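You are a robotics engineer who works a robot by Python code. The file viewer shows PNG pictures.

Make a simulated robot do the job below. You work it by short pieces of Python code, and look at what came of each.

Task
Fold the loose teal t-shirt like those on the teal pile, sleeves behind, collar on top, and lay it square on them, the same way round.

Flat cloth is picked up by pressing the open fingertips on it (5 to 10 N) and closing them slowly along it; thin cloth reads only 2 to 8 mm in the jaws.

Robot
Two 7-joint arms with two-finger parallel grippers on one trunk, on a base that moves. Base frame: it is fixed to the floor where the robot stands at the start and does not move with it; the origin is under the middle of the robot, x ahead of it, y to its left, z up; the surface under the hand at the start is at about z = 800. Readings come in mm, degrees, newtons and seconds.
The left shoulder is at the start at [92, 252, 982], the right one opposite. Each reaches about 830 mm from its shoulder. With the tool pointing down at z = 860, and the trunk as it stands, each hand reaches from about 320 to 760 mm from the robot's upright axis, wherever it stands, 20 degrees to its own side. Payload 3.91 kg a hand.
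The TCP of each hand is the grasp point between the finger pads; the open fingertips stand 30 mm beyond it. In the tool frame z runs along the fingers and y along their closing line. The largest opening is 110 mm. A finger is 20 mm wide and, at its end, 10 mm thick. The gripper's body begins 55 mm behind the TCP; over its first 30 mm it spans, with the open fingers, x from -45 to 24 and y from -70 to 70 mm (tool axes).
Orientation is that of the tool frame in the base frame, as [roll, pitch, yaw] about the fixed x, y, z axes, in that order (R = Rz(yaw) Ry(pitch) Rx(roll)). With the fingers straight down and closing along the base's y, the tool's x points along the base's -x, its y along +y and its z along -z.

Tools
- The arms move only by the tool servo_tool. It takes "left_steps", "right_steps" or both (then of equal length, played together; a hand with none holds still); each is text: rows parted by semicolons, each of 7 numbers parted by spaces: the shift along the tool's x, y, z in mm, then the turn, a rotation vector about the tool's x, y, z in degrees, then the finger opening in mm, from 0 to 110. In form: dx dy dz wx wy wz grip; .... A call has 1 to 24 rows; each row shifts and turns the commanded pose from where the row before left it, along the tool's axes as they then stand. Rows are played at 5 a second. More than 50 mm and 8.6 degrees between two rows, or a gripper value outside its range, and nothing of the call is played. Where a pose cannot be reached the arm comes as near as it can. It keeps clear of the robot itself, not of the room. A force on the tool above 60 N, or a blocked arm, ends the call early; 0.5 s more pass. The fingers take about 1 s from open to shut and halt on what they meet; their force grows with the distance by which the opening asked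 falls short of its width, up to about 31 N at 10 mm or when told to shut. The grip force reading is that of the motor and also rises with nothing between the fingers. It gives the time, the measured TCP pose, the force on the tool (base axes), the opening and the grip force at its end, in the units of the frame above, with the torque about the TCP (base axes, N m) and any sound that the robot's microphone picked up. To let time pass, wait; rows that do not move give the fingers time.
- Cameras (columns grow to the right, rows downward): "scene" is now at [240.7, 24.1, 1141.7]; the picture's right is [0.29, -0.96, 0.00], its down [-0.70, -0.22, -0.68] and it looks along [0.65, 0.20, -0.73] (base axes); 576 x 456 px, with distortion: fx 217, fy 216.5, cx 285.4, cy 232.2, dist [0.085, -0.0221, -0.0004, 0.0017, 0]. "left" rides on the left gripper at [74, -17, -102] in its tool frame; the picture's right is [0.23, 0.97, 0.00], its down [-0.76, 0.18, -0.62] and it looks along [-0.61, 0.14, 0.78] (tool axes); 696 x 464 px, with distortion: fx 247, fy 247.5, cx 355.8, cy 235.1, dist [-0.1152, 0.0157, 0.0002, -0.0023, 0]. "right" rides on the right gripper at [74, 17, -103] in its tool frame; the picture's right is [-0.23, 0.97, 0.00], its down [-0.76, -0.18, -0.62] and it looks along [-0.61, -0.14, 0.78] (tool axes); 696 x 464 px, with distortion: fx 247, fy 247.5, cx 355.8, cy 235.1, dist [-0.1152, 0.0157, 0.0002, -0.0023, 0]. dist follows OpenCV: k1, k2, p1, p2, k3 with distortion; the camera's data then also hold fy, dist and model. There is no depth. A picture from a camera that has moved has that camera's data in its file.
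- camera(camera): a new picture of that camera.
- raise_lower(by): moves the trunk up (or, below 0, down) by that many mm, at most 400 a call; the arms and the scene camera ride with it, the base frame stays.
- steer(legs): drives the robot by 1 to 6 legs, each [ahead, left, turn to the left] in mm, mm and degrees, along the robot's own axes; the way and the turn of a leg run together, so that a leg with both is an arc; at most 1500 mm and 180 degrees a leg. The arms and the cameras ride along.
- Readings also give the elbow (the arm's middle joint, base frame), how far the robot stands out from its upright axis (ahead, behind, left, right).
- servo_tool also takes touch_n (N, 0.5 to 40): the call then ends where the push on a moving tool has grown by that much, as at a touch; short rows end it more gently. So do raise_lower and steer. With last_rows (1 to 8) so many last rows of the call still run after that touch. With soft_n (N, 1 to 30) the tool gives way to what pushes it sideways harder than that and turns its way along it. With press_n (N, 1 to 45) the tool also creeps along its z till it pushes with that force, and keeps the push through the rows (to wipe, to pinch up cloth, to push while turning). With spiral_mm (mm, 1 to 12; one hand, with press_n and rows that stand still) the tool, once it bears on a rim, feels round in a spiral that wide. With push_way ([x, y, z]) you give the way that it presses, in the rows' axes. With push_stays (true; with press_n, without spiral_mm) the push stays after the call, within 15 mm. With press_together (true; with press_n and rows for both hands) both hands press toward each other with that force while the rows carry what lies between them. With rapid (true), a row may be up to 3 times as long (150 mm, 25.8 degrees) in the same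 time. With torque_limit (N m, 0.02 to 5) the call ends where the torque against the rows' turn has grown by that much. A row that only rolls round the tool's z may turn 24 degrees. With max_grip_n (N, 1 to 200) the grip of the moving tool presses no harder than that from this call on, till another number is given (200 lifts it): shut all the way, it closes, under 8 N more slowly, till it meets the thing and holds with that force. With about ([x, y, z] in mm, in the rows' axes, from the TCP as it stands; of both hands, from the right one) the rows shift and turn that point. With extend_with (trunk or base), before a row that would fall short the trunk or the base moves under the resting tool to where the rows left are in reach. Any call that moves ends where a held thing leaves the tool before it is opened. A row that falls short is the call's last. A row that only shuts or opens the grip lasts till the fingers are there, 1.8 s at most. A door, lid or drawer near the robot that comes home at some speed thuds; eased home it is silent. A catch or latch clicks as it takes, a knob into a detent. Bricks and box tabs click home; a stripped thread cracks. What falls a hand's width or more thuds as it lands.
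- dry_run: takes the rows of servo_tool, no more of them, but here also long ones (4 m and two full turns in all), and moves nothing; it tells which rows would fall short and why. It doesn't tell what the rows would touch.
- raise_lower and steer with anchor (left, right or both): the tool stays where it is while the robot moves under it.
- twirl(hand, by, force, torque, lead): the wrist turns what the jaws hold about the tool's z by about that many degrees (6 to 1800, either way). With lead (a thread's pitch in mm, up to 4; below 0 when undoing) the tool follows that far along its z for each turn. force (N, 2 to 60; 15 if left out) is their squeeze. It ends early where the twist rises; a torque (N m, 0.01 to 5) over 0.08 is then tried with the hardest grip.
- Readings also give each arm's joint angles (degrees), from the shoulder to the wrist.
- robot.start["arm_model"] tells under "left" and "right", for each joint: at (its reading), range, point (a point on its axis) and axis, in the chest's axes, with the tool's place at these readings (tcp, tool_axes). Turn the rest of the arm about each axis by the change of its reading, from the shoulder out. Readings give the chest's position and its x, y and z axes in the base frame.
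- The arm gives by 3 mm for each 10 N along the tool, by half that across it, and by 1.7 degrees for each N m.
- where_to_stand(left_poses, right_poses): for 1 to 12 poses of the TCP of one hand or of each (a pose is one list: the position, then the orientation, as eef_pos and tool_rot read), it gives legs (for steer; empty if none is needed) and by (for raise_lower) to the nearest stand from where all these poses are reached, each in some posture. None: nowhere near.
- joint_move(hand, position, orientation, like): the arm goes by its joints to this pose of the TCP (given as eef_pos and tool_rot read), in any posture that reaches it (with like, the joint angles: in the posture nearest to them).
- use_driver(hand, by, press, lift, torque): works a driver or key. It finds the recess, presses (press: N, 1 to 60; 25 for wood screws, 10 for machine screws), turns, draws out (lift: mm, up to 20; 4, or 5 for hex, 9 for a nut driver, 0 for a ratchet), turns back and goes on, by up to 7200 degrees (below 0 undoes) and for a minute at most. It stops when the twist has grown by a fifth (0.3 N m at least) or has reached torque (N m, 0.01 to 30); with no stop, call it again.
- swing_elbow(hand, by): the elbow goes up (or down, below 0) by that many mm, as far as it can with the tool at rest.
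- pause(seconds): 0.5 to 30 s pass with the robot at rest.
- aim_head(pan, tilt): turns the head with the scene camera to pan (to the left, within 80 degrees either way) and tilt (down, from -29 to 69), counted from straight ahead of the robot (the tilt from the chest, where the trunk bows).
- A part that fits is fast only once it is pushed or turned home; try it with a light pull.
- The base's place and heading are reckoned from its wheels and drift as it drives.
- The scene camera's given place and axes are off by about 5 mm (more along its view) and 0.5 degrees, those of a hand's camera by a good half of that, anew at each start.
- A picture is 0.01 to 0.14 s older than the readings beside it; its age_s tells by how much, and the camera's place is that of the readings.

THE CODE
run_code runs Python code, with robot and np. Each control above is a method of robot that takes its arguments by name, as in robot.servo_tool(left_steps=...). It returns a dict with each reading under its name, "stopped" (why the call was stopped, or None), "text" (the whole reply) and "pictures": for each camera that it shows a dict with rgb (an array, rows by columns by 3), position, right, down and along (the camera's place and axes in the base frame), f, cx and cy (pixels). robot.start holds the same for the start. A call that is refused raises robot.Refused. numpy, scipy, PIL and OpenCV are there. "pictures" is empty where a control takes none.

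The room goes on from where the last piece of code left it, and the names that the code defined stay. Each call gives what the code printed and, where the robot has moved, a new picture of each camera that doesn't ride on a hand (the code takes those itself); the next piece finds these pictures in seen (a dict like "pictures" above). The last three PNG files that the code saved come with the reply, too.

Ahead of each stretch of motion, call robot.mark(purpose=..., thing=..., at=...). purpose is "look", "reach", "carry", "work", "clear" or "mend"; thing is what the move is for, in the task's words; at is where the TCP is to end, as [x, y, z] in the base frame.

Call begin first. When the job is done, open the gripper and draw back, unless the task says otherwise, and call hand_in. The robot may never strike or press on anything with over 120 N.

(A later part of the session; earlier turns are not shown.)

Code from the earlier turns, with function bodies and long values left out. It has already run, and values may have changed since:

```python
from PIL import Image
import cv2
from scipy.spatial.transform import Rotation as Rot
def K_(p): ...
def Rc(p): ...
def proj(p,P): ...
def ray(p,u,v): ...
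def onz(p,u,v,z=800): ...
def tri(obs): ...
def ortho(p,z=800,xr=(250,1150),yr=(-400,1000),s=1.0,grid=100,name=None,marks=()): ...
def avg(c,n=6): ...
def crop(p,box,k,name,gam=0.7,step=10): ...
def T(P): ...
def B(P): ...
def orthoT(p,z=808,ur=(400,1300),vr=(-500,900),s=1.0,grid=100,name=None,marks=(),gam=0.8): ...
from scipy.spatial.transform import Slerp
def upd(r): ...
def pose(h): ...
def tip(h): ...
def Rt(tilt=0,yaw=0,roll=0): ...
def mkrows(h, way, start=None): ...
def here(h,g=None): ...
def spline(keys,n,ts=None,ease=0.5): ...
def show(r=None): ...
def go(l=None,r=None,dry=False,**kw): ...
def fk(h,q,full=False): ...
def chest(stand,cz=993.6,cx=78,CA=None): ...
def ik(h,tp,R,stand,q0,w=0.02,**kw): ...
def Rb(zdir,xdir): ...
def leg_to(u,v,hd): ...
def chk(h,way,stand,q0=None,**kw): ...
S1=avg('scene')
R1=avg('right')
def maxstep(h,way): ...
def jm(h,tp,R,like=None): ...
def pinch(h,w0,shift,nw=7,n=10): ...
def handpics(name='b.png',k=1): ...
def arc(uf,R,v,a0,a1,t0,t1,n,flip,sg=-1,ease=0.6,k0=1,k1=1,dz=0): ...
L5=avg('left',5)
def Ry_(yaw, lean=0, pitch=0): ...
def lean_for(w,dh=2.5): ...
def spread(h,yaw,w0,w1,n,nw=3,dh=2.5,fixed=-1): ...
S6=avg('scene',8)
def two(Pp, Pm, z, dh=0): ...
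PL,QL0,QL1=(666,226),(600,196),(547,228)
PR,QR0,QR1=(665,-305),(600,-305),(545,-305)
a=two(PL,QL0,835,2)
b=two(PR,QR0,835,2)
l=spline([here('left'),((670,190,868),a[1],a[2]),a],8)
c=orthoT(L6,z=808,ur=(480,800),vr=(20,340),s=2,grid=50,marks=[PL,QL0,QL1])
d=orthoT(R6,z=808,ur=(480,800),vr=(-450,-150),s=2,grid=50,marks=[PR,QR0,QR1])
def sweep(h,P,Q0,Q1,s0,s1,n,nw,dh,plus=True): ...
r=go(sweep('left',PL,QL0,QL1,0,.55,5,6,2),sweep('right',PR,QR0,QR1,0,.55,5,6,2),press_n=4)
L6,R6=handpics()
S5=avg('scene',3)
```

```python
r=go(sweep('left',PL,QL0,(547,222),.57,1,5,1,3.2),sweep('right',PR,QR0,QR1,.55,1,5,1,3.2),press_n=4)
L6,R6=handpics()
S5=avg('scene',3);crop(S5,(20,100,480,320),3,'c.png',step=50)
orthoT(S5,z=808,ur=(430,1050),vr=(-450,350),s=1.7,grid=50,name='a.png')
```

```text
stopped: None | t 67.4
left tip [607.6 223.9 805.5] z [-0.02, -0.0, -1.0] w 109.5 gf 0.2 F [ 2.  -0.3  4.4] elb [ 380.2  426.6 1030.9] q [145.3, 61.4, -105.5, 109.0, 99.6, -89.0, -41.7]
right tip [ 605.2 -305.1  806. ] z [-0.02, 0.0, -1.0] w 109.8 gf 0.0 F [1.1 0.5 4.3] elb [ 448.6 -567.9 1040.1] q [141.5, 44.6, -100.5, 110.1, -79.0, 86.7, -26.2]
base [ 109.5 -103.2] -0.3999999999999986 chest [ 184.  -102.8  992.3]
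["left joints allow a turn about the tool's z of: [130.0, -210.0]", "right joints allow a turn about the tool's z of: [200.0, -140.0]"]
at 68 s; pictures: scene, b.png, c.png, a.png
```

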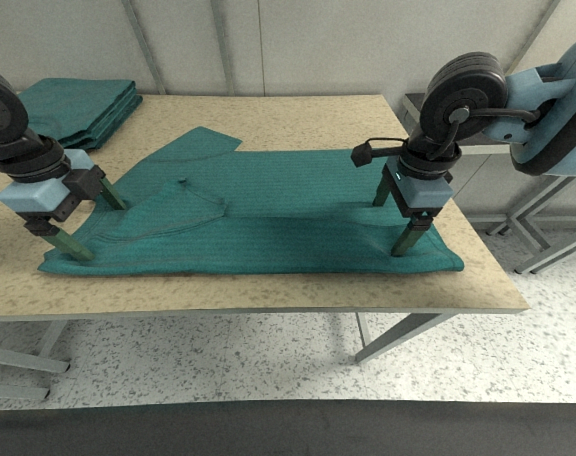

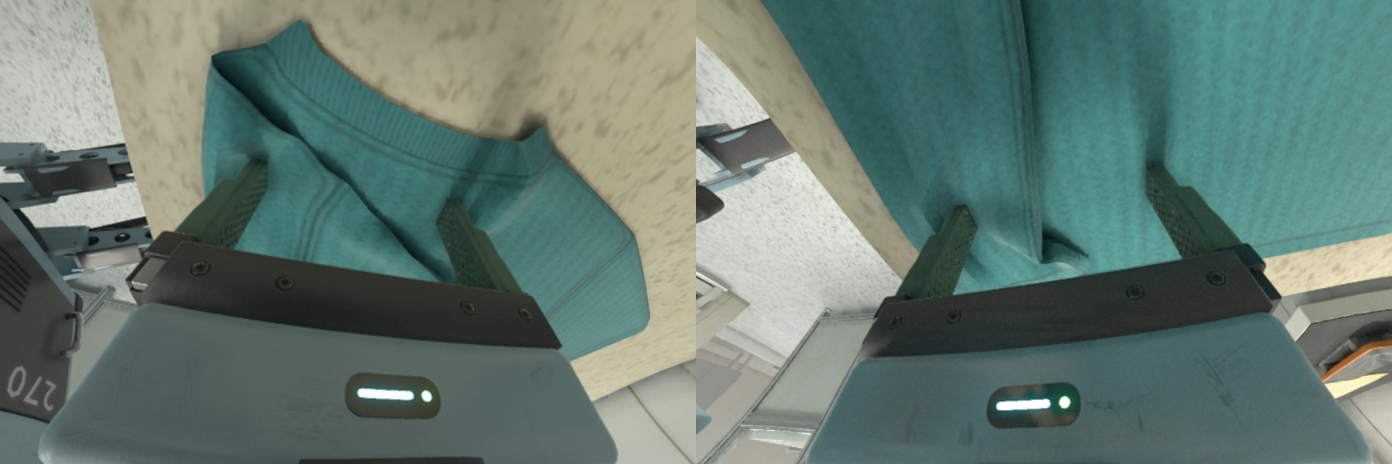

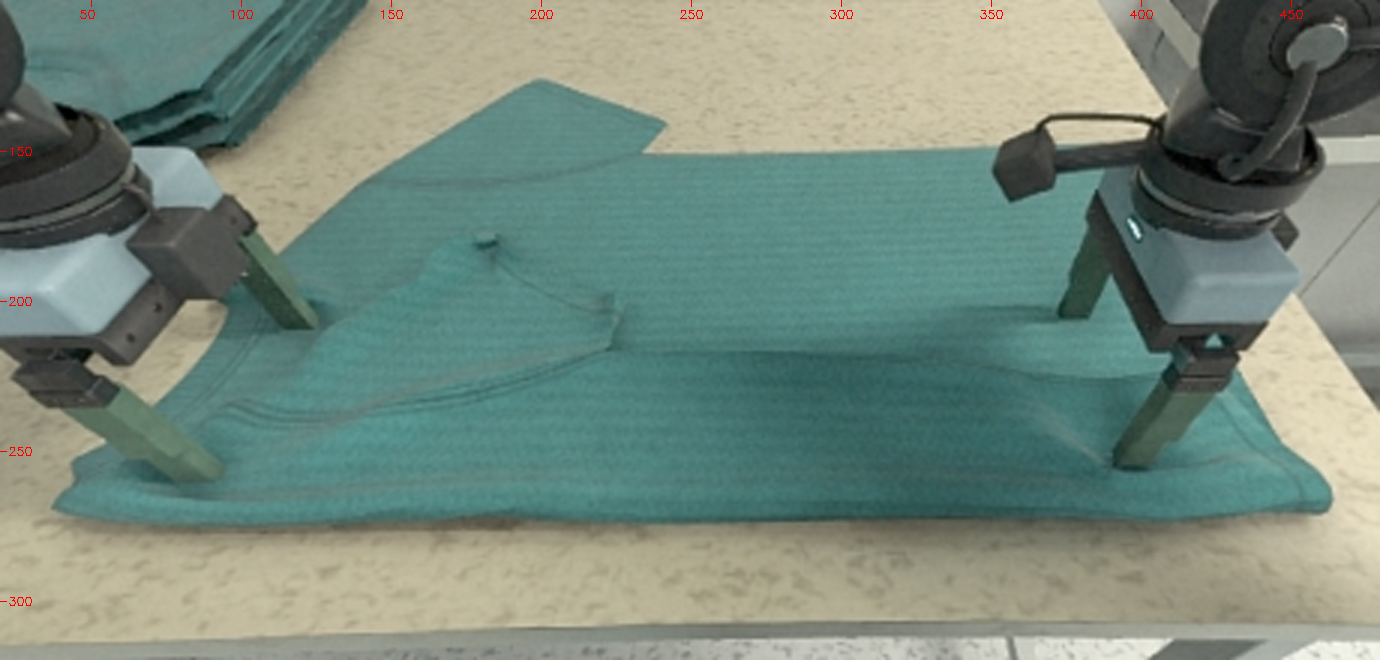

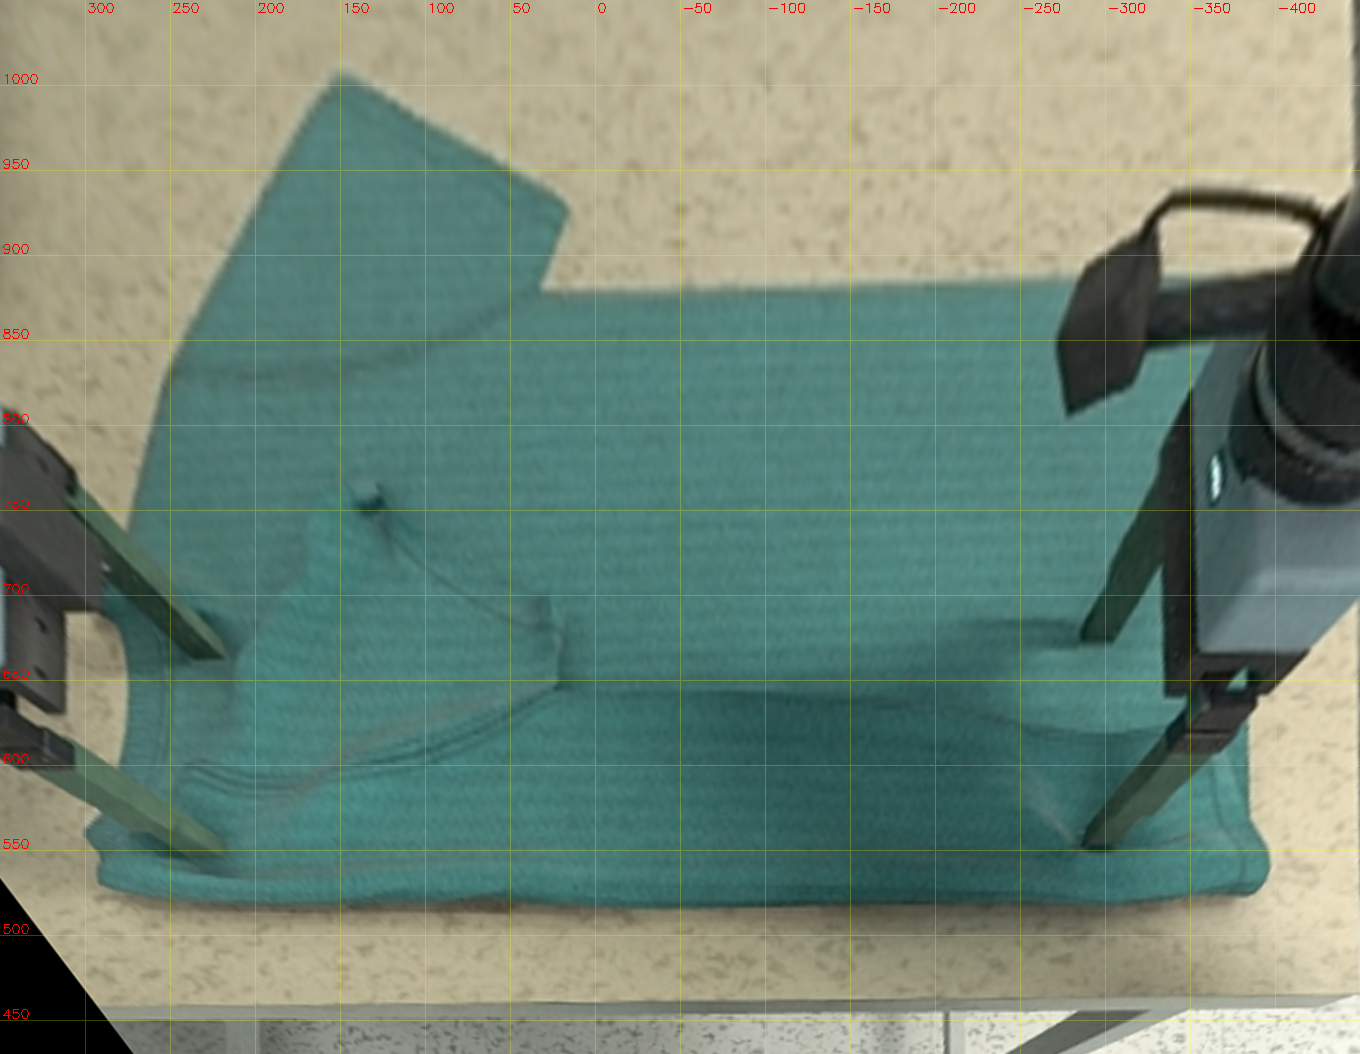

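```python
La,Ra=L6,R6
tl,tr=tip('left'),tip('right')
robot.mark(purpose='reach',thing='far sleeve and far hem corner of the t-shirt',at=B((800,135,915)).tolist())
l=spline([here('left',110),(tl+(3,0,25),Ry_(-90),110),((700,180,890),Ry_(-90),80),((790,135,890),Ry_(-90),45)],10)
r=spline([here('right',110),(tr+(3,0,25),Ry_(-90),110),((650,-325,885),Ry_(-90),80),((690,-345,890),Ry_(-90),45)],10)
go(l,r)
L7,R7=handpics()
S7=avg('scene',5);orthoT(S7,z=808,ur=(430,1050),vr=(-450,350),s=1.7,grid=50,name='a.png')
a=cv2.resize(((La['rgb'][:, :240]/255.)**.7*255).astype(np.uint8),None,fx=2,fy=2);b=cv2.resize(((L7['rgb'][:, :240]/255.)**.7*255).astype(np.uint8),None,fx=2,fy=2);c=cv2.resize(((R7['rgb'][:, :240]/255.)**.7*255).astype(np.uint8),None,fx=2,fy=2)
Image.fromarray(np.hstack([a,b,c])).save('c.png')
```

```text
stopped: None | t 70.6
left tip [789.  134.9 886.6] z [-0.01, 0.01, -1.0] w 45.2 gf 0.0 F [ 0.7 -0.2 -0.3] elb [ 508.7  251.3 1062.9] q [142.9, 23.1, -99.6, 51.5, 103.4, -97.3, -62.0]
right tip [ 689.6 -344.7  887.8] z [-0.0, -0.0, -1.0] w 45.5 gf 0.0 F [ 0.1  0.2 -0.1] elb [ 459.3 -546.1 1064.9] q [145.5, 39.8, -96.2, 86.6, -75.9, 96.8, -43.5]
base [ 109.5 -103.2] -0.3999999999999986 chest [ 184.3 -102.6  992.1]
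["left joints allow a turn about the tool's z of: [110.0, -240.0]", "right joints allow a turn about the tool's z of: [220.0, -130.0]"]
at 71 s; pictures: scene, b.png, a.png, c.png
```

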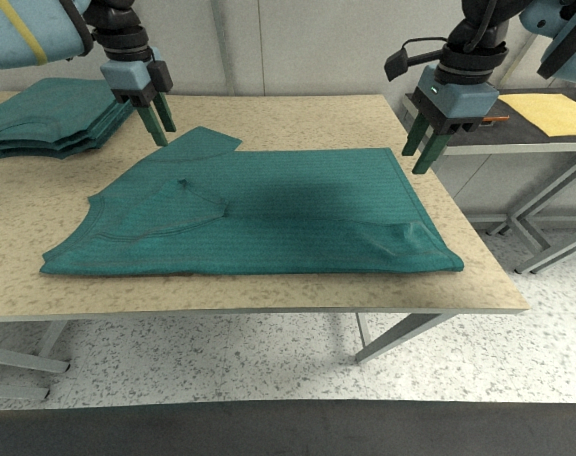

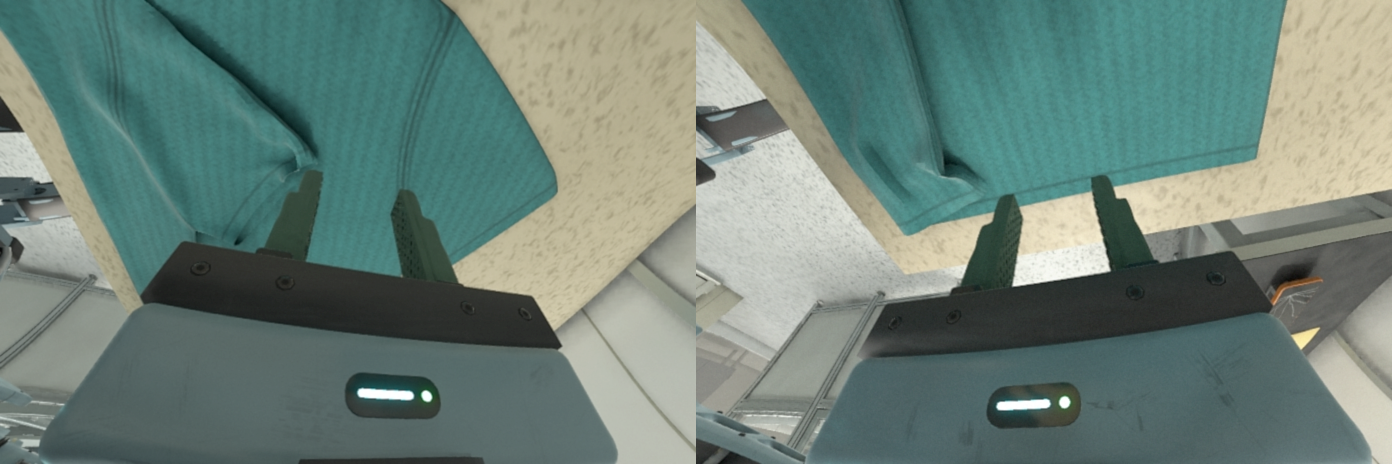

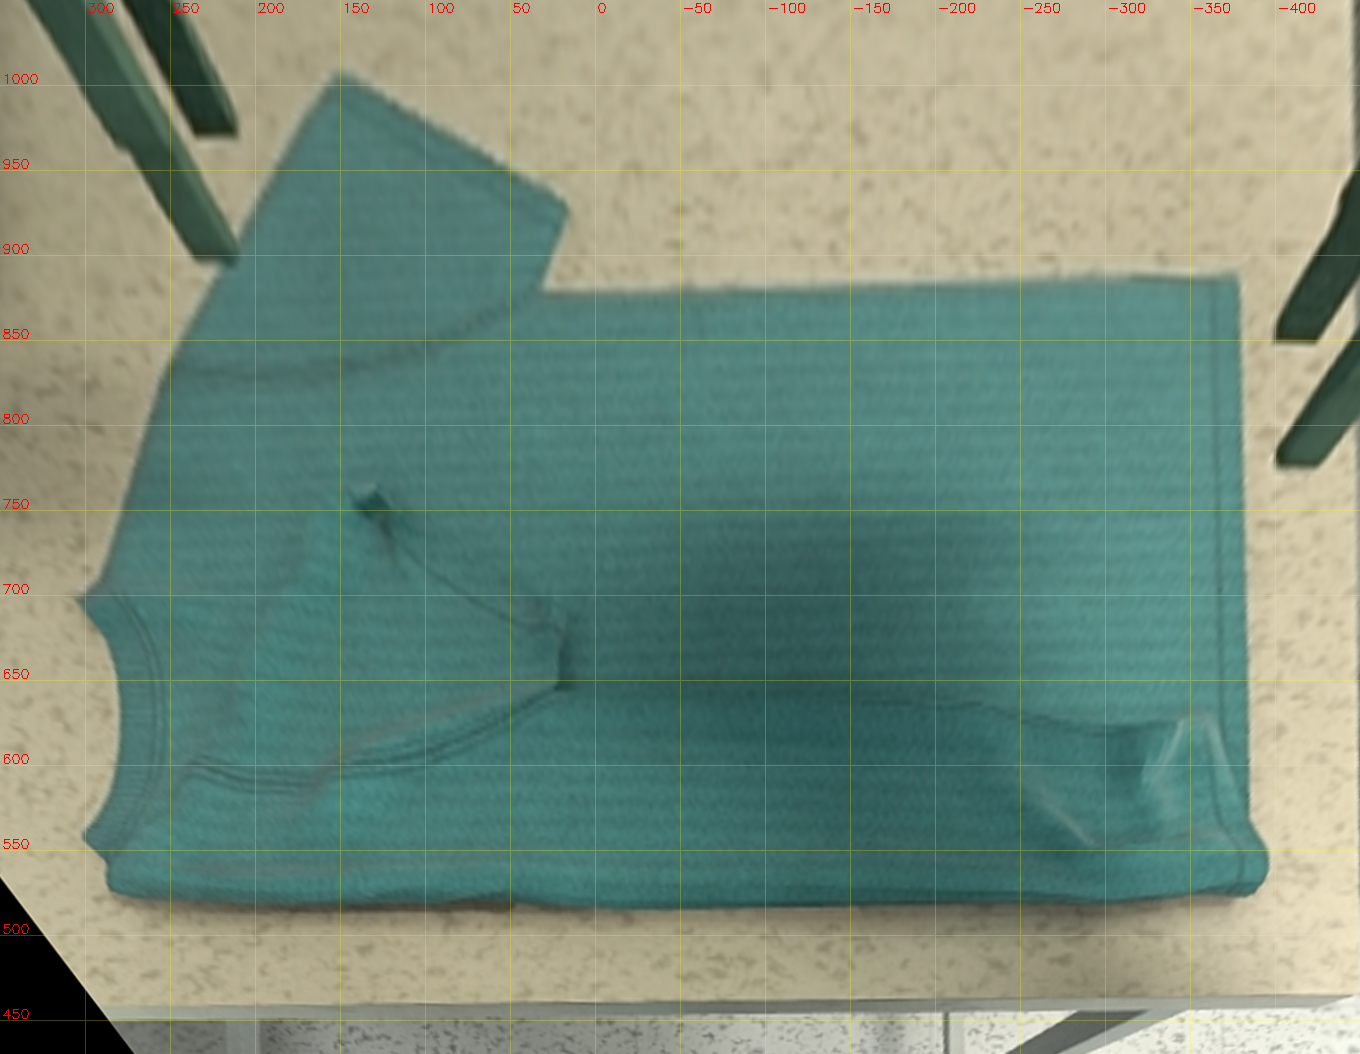

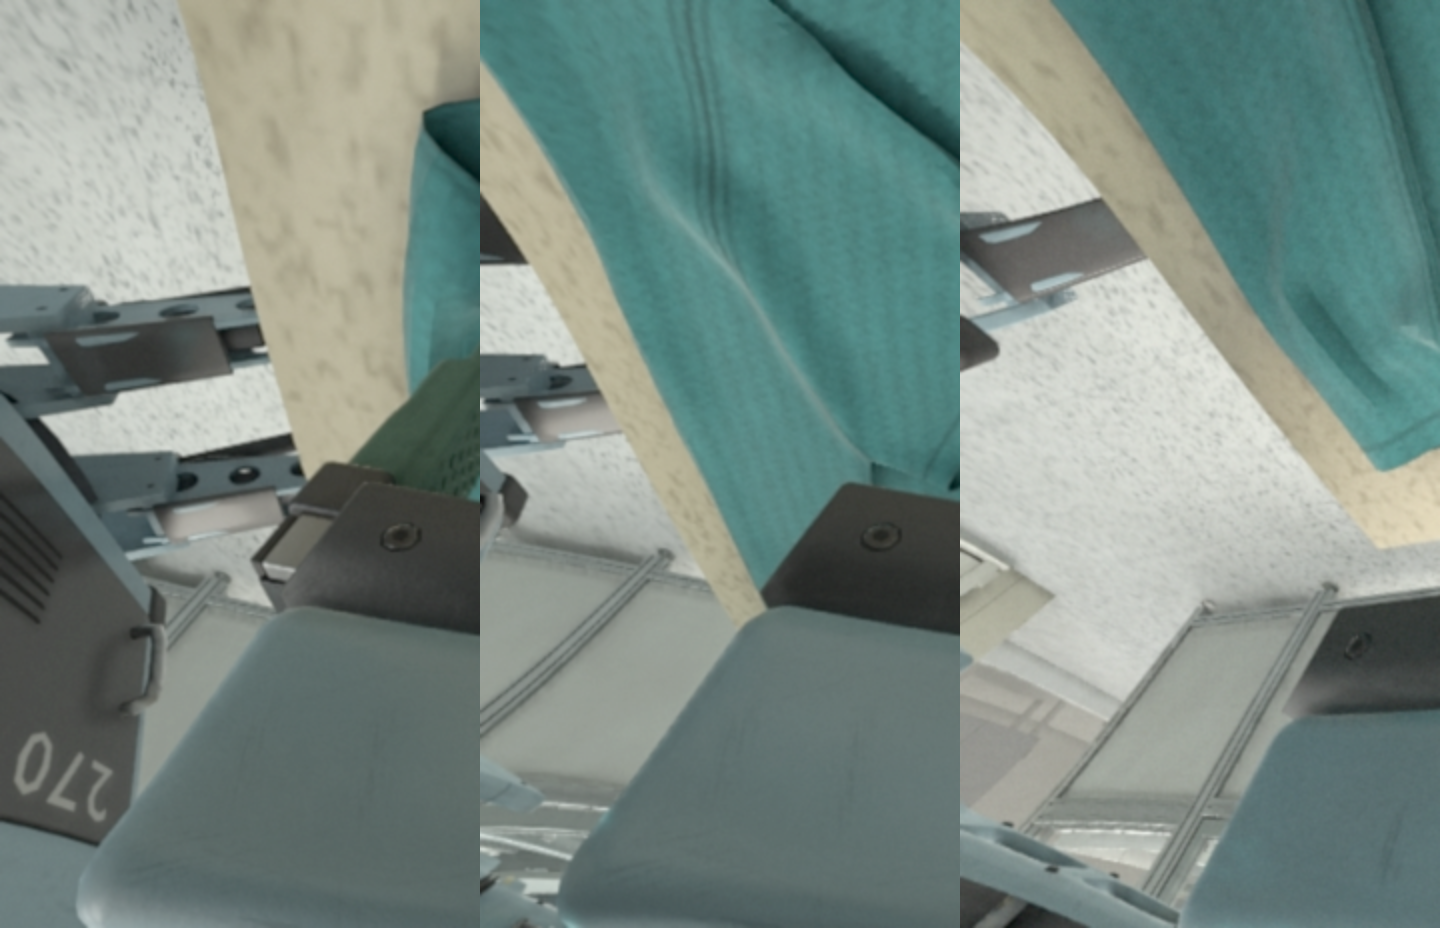

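```python
def onv(p,u,v,vv):
    d=T(ray(p,u,v)); o=T(p['position']); return o+d*(vv-o[1])/d[1]
for off in (130,160,180):
    print(off,[ (onv(La,*q,-103+off)-(109.5,-103,0)).round() for q in [(2,195),(40,245),(76,298),(82,300),(66,420)]])
a=orthoT(L7,z=805,ur=(750,1050),vr=(-20,320),s=2,grid=50);b=orthoT(R7,z=805,ur=(650,950),vr=(-450,-150),s=2,grid=50)
Image.fromarray(np.hstack([a,b])).save('a.png')
for su in (240,260,280):
    sd=(su,-104,0); print(su)
    chk('left',[((985,135,806),Ry_(-90),0),((780,135,1005),Ry_(-90),0),((590,135,825),Ry_(-90,-30),0)],sd)
    chk('right',[((865,-360,806),Ry_(-90),0),((780,-360,890),Ry_(-90),0),((700,-360,825),Ry_(-90,-30),0)],sd)
print(Ry_(-90,-30).round(2).tolist())
```

```text
130 [array([ -9., 130., 677.]), array([127., 130., 749.]), array([229., 130., 806.]), array([237., 130., 807.]), array([309., 130., 909.])]
160 [array([ 46., 160., 706.]), array([166., 160., 770.]), array([257., 160., 821.]), array([264., 160., 821.]), array([328., 160., 912.])]
180 [array([ 82., 180., 725.]), array([192., 180., 784.]), array([276., 180., 830.]), array([282., 180., 831.]), array([341., 180., 914.])]
240
   l [985 135 806] err 7.5 [ 132.    4. -100.   11.  101.  -92.  -83.] [ 667.  142. 1005.]
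   l [ 780  135 1005] err 0.0 [ 159.   40.  -95.   86.  114. -107.  -41.] [ 569.  337. 1125.]
   l [590 135 825] err 89.7 [140.  61. -88. 142.  89. -92.  -9.] [ 518.  424. 1026.]
   r [ 865 -360  806] err 0.0 [ 137.   38. -100.   79.  -81.   89.  -50.] [ 612. -536. 1028.]
   r [ 780 -360  890] err 0.0 [147.  47. -96.  98. -75.  97. -39.] [ 568. -580. 1065.]
   r [ 700 -360  825] err 6.3 [ 136.   67.  -91.  142. -110.   84.  -14.] [ 492. -650. 1006.]
260
   l [985 135 806] err 0.0 [ 134.   14. -101.   31.  101.  -91.  -73.] [ 683.  197. 1015.]
   l [ 780  135 1005] err 0.0 [ 160.   42.  -95.   91.  115. -107.  -38.] [ 580.  348. 1125.]
   l [590 135 825] err 104.4 [139.  60. -85. 142.  93. -95.  -8.] [ 542.  421. 1026.]
   r [ 865 -360  806] err 0.0 [ 138.   41. -100.   85.  -81.   89.  -46.] [ 622. -550. 1029.]
   r [ 780 -360  890] err 0.0 [148.  49. -96. 103. -74.  97. -36.] [ 578. -589. 1065.]
   r [ 700 -360  825] err 21.9 [ 123.   66.  -76.  142. -108.   91.  -16.] [ 515. -649.  979.]
280
   l [985 135 806] err 0.0 [ 135.   20. -101.   46.  101.  -90.  -65.] [ 694.  237. 1022.]
   l [ 780  135 1005] err 0.0 [ 161.   44.  -94.   96.  117. -107.  -35.] [ 591.  358. 1125.]
   l [590 135 825] err 119.0 [138.  59. -82. 142.  96. -97.  -6.] [ 567.  417. 1024.]
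   r [ 865 -360  806] err 0.0 [ 138.   43. -100.   91.  -82.   88.  -43.] [ 632. -563. 1030.]
   r [ 780 -360  890] err 0.0 [148.  52. -95. 108. -74.  97. -33.] [ 589. -598. 1064.]
   r [ 700 -360  825] err 37.2 [ 111.   64.  -61.  142. -106.   98.  -17.] [ 541. -644.  950.]
[[-0.0, 0.87, 0.5], [1.0, 0.0, 0.0], [0.0, 0.5, -0.87]]
at 71 s; pictures: a.png
```

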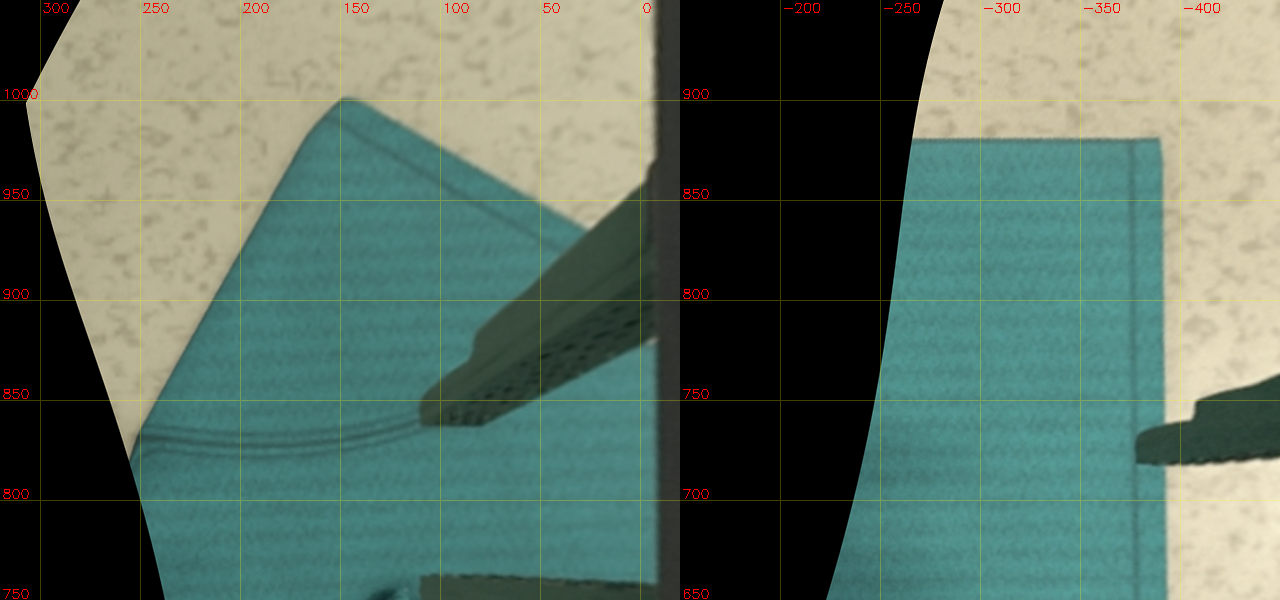

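```python
robot.mark(purpose='reach',thing='far sleeve and far hem corner of the t-shirt',at=B((925,135,917)).tolist())
r=upd(robot.steer(legs=[[135,0,0]])); show(r)
L7,R7=handpics()
a=orthoT(L7,z=804,ur=(750,1050),vr=(-20,320),s=2,grid=50);b=orthoT(R7,z=804,ur=(650,950),vr=(-450,-150),s=2,grid=50)
Image.fromarray(np.hstack([a,b])).save('a.png')
S8=avg('scene',5);orthoT(S8,z=806,ur=(430,1050),vr=(-450,350),s=1.7,grid=50,name='c.png')
```

```text
stopped: None | t 72.2
left tip [923.3 131.1 886.8] z [-0.01, 0.01, -1.0] w 45.2 gf 0.0 F [ 0.7 -0.  -0.1] elb [ 642.   249.1 1063.9] q [143.0, 23.3, -99.5, 51.7, 103.4, -97.2, -61.9]
right tip [ 821.8 -348.3  887.5] z [-0.0, 0.0, -1.0] w 45.5 gf 0.0 F [-0.   0.3  0. ] elb [ 590.4 -548.5 1064.9] q [145.5, 39.8, -96.2, 86.7, -76.0, 96.7, -43.4]
base [ 242.1 -101.7] -0.10000000000000142 chest [ 317.7 -104.2  992.1]
at 72 s; pictures: scene, b.png, a.png, c.png
```

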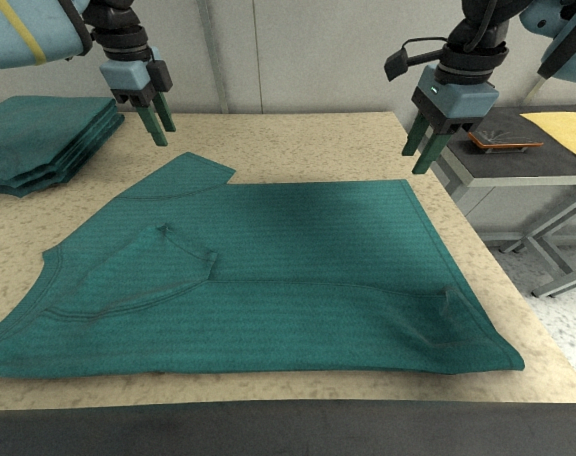

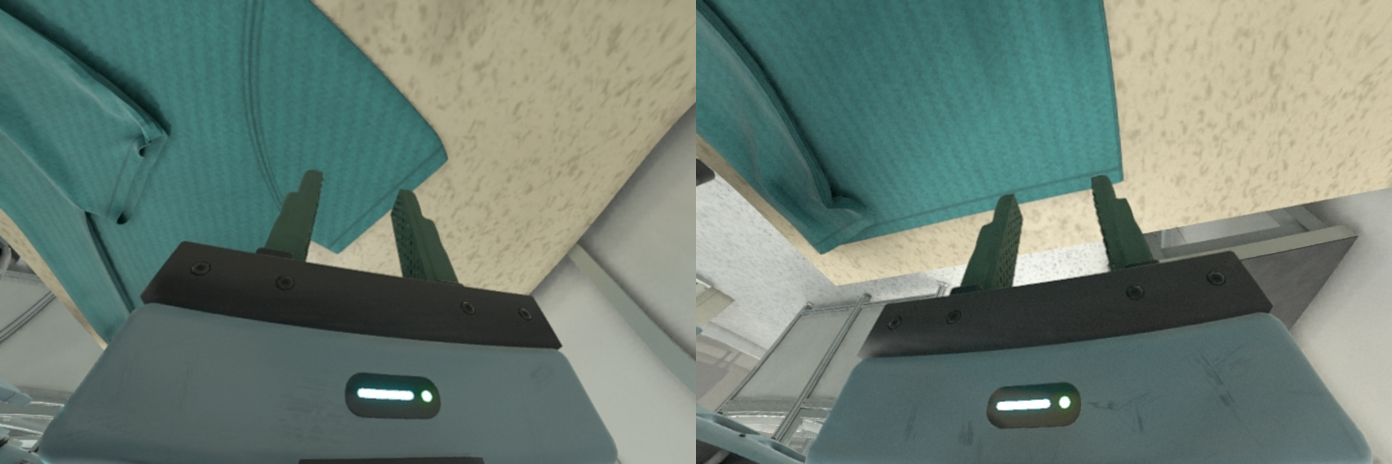

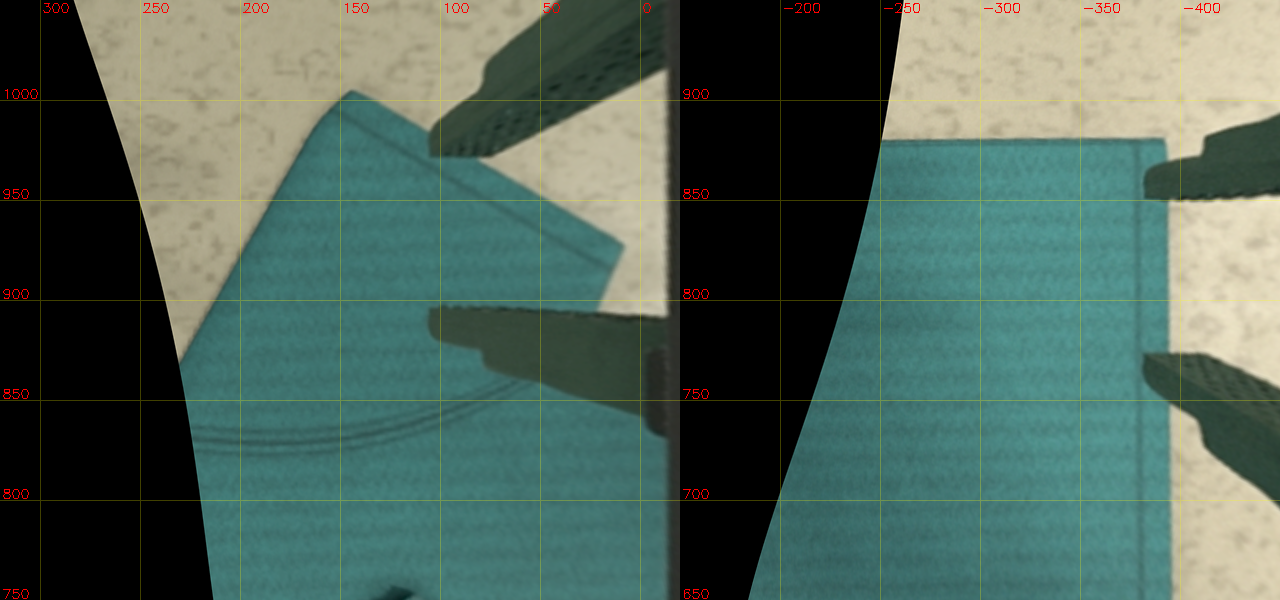

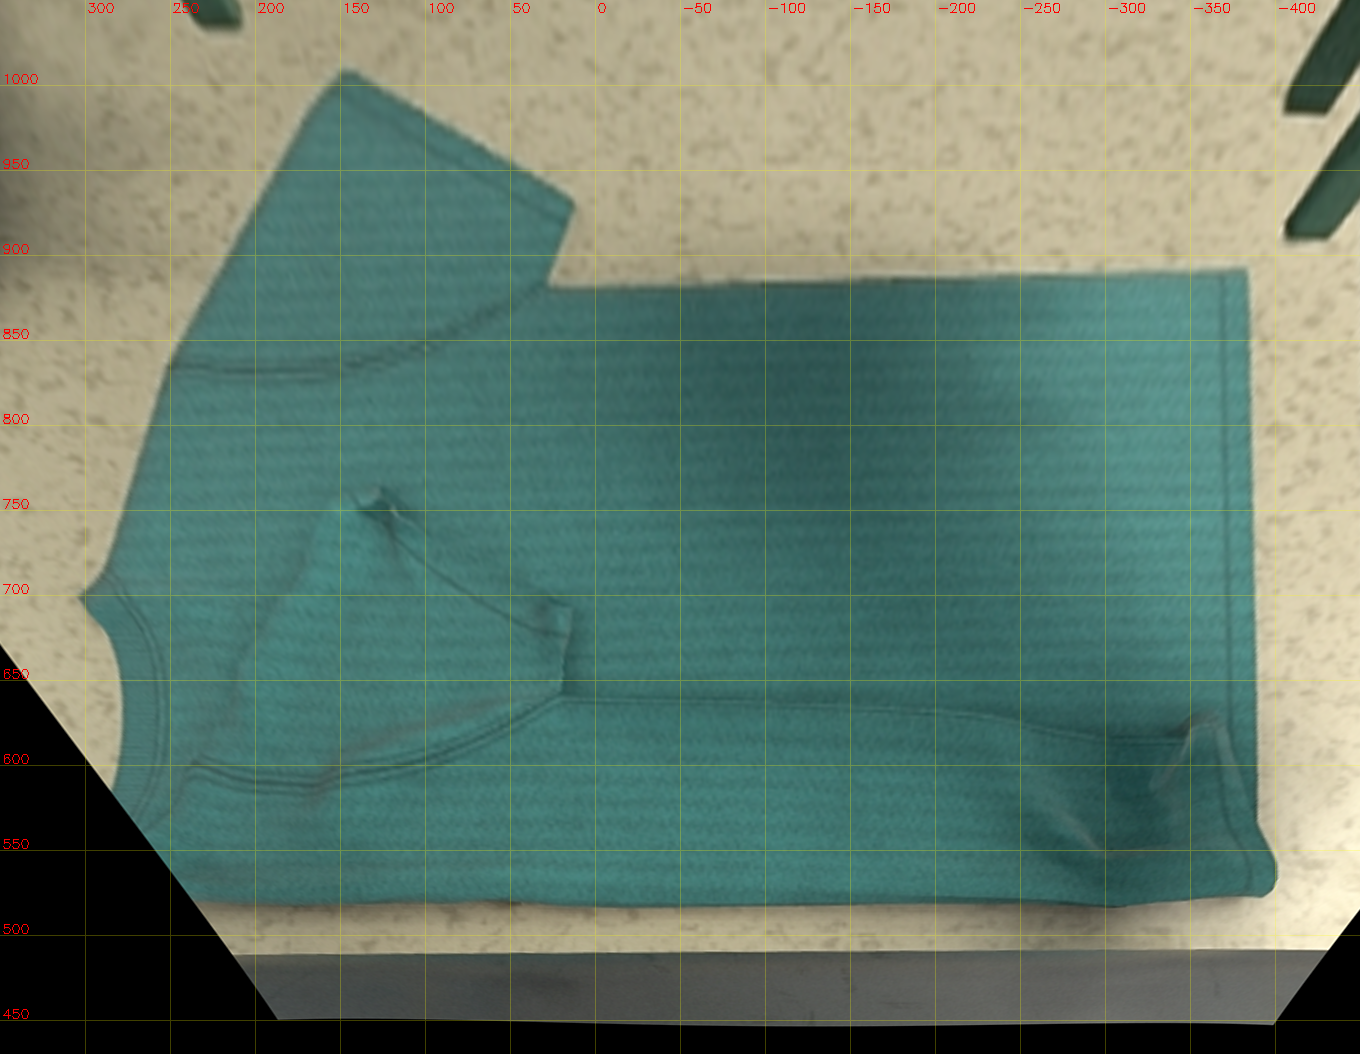

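```python
R0=Ry_(-90)
robot.mark(purpose='reach',thing='far sleeve and far hem corner of the t-shirt',at=B((950,135,834)).tolist())
l=spline([here('left',45),((958,134,850),R0,38),((966,135,809),R0,36)],7); r=spline([here('right',45),((845,-361,850),R0,38),((851,-365,809),R0,36)],7)
x=go(l,r,dry=True)
def upinch(h,w0,d,nw=6,step=6,wend=4):
    t,R,_=here(h); d=np.asarray(d,float); ws=list(np.linspace(w0,12,max(2,int(round((w0-12)/step))+1)))[1:]
    out=[(t,R,w0)]*nw+[(t+d*(w0-w)/2,R,w) for w in ws]
    return out+[(t+d*(w0-wend)/2,R,0)]*3
if 'short' not in x['text']:
    go(l,r)
    go(upinch('left',36,(-1,0,0)),upinch('right',36,(-1,0,0)),press_n=6)
    L3,R3=handpics()
    crop(L3,(230,90,500,290),4,'a.png',step=50);crop(R3,(230,90,500,290),4,'c.png',step=50)
```

```text
every row is in reach
stopped: None | t 74.1
left tip [965.5 134.8 809.7] z [-0.0, 0.0, -1.0] w 35.2 gf 0.1 F [ 0.5  0.3 -0.1] elb [ 663.7  197.5 1014. ] q [133.6, 14.2, -98.7, 31.5, 99.3, -92.0, -72.8]
right tip [ 851.2 -365.5  809.5] z [-0.0, 0.0, -1.0] w 36.5 gf 0.1 F [-0.1  0.3  0.1] elb [ 601.2 -547.6 1026.9] q [137.4, 39.5, -98.2, 82.1, -81.6, 89.7, -48.7]
base [ 242.7 -101.7] -0.10000000000000142 chest [ 317.6 -104.3  992.2]
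["left joints allow a turn about the tool's z of: [100.0, -240.0]", "right joints allow a turn about the tool's z of: [220.0, -120.0]"]
stopped: None | t 77.1
left tip [950.1 135.1 803.1] z [0.01, -0.0, -1.0] w 5.2 gf 4.7 F [ 2.4 -0.   6.4] elb [ 657.   233.1 1013.9] q [133.6, 20.4, -98.0, 44.2, 98.6, -90.4, -66.1]
right tip [ 834.8 -365.   805.2] z [0.01, -0.0, -1.0] w 5.0 gf 6.3 F [ 0.1 -0.1  4.9] elb [ 593.6 -558.3 1024.1] q [137.2, 41.8, -98.0, 87.3, -82.5, 89.2, -45.8]
base [ 242.7 -101.7] -0.10000000000000142 chest [ 316.9 -104.1  992. ]
["left joints allow a turn about the tool's z of: [100.0, -240.0]", "right joints allow a turn about the tool's z of: [220.0, -120.0]"]
at 77 s; pictures: scene, b.png, a.png, c.png
```

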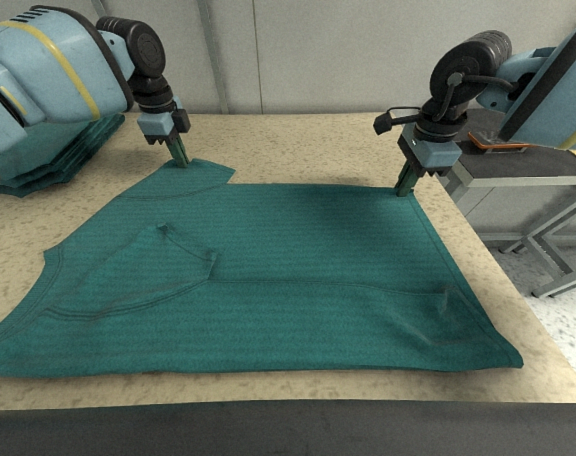

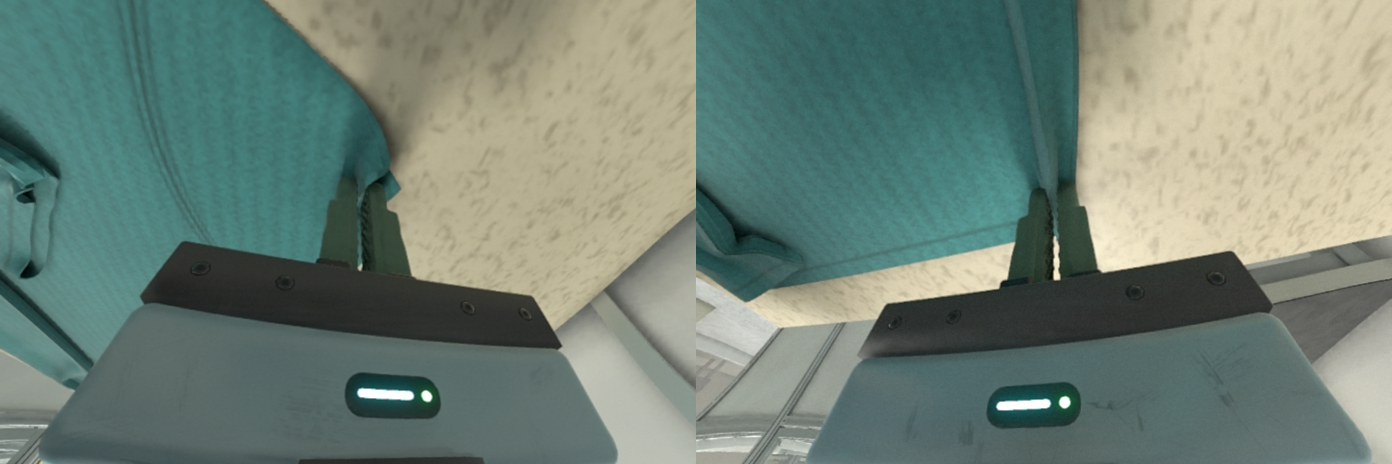

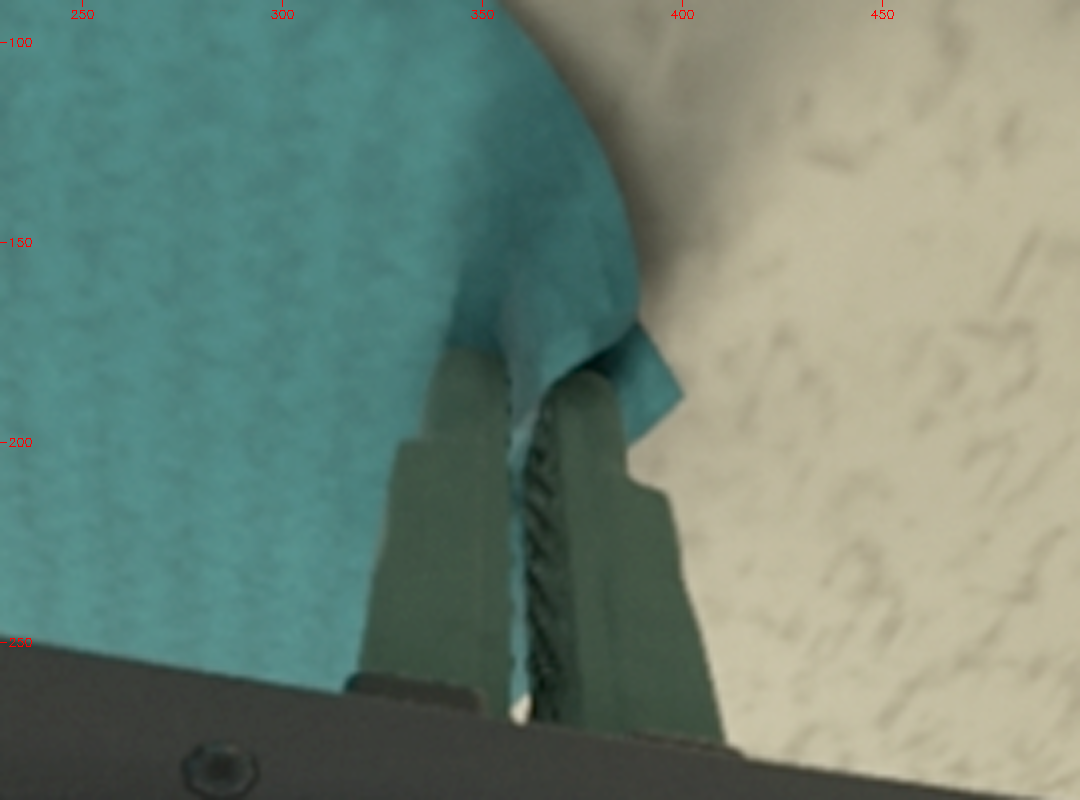

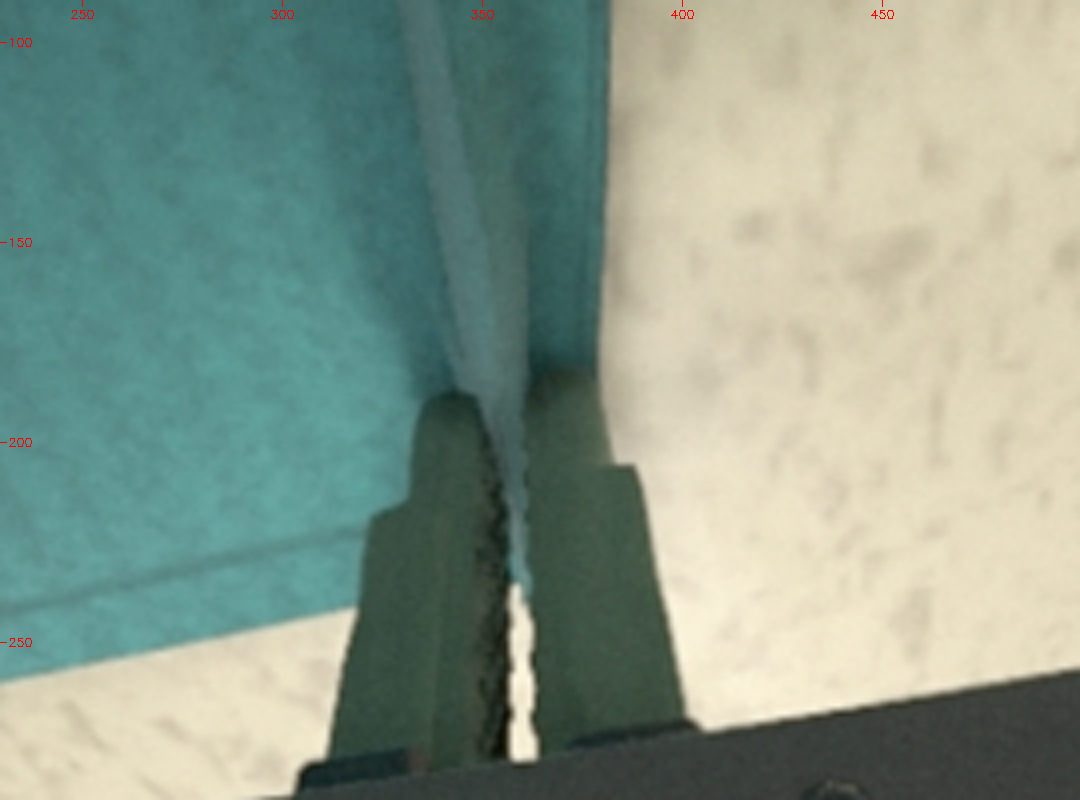

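```python
r=upd(robot.servo_tool(left_steps='0 0 0 0 0 0 0',right_steps='0 0 0 0 0 0 0',max_grip_n=28)); show(r)
```

```text
stopped: None | t 78.6
left tip [950.  135.2 803.1] z [0.01, -0.0, -1.0] w 5.2 gf 5.4 F [ 2.5 -0.3  6.3] elb [ 657.   233.1 1013.9] q [133.6, 20.4, -98.0, 44.3, 98.6, -90.4, -66.1]
right tip [ 834.8 -365.   805.2] z [0.01, -0.0, -1.0] w 5.0 gf 6.3 F [ 0.1 -0.1  5.1] elb [ 593.6 -558.3 1024.1] q [137.2, 41.8, -98.0, 87.2, -82.4, 89.2, -45.8]
base [ 242.7 -101.7] -0.10000000000000142 chest [ 316.9 -104.2  992.1]
["left joints allow a turn about the tool's z of: [100.0, -240.0]", "right joints allow a turn about the tool's z of: [220.0, -120.0]"]
at 79 s; pictures: scene
```

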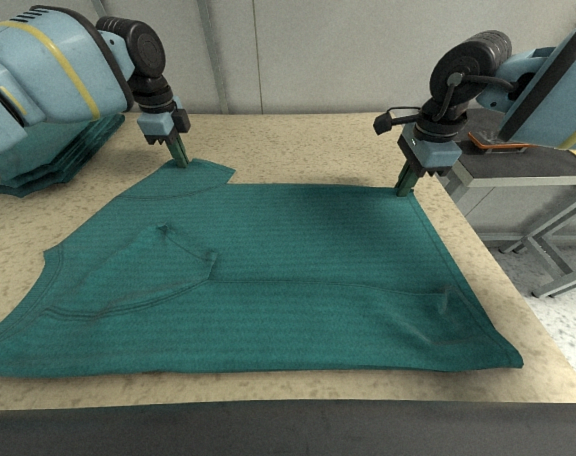

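```python
def arc2(p0,p1,h,R0_,R1_,n,ease=0.6):
    p0=np.array(p0,float);p1=np.array(p1,float); sl=Slerp([0,1],Rot.from_matrix([R0_,R1_])); out=[]
    for i in range(1,n+1):
        s=i/n; s=(1-ease)*s+ease*(3*s*s-2*s**3); a=np.pi*s; f=(1-np.cos(a))/2
        out.append((p0+(p1-p0)*f+np.array([0,0,h*np.sin(a)]),sl(min(s,1)).as_matrix(),0))
    return out
l=arc2(tip('left'),(634,135,826),158,pose('left')[1],Ry_(-90),22)
r=arc2(tip('right'),(738,-365,820),50,pose('right')[1],Ry_(-90),22)
print(maxstep('left',l))
x=go(l,r,dry=True)
if 'short' not in x['text']:
    robot.mark(purpose='work',thing='loose teal t-shirt: fold the far side in',at=B((634,135,856)).tolist())
    go(l,r,max_grip_n=200)
    L3,R3=handpics()
    S8=avg('scene',3);orthoT(S8,z=810,ur=(430,1050),vr=(-450,350),s=1.7,grid=50,name='c.png')
```

```text
(np.float64(29.5), np.float64(0.0))
every row is in reach
stopped: None | t 84.6
left tip [633.1 134.9 823.6] z [-0.01, 0.01, -1.0] w 5.0 gf 4.7 F [ 0.9 -0.1  0.3] elb [ 520.6  420.2 1034.1] q [144.0, 60.3, -95.9, 134.1, 102.6, -91.1, -16.1]
right tip [ 738.  -364.8  817.9] z [-0.01, 0.0, -1.0] w 5.0 gf 6.4 F [-0.3  0.3  0.3] elb [ 546.6 -606.3 1030.2] q [140.7, 53.2, -97.3, 111.1, -80.6, 90.6, -32.9]
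base [ 242.7 -101.7] -0.10000000000000142 chest [ 317.4 -104.2  992.1]
["left joints allow a turn about the tool's z of: [150.0, -190.0]", "right joints allow a turn about the tool's z of: [200.0, -140.0]"]
at 85 s; pictures: scene, b.png, c.png
```

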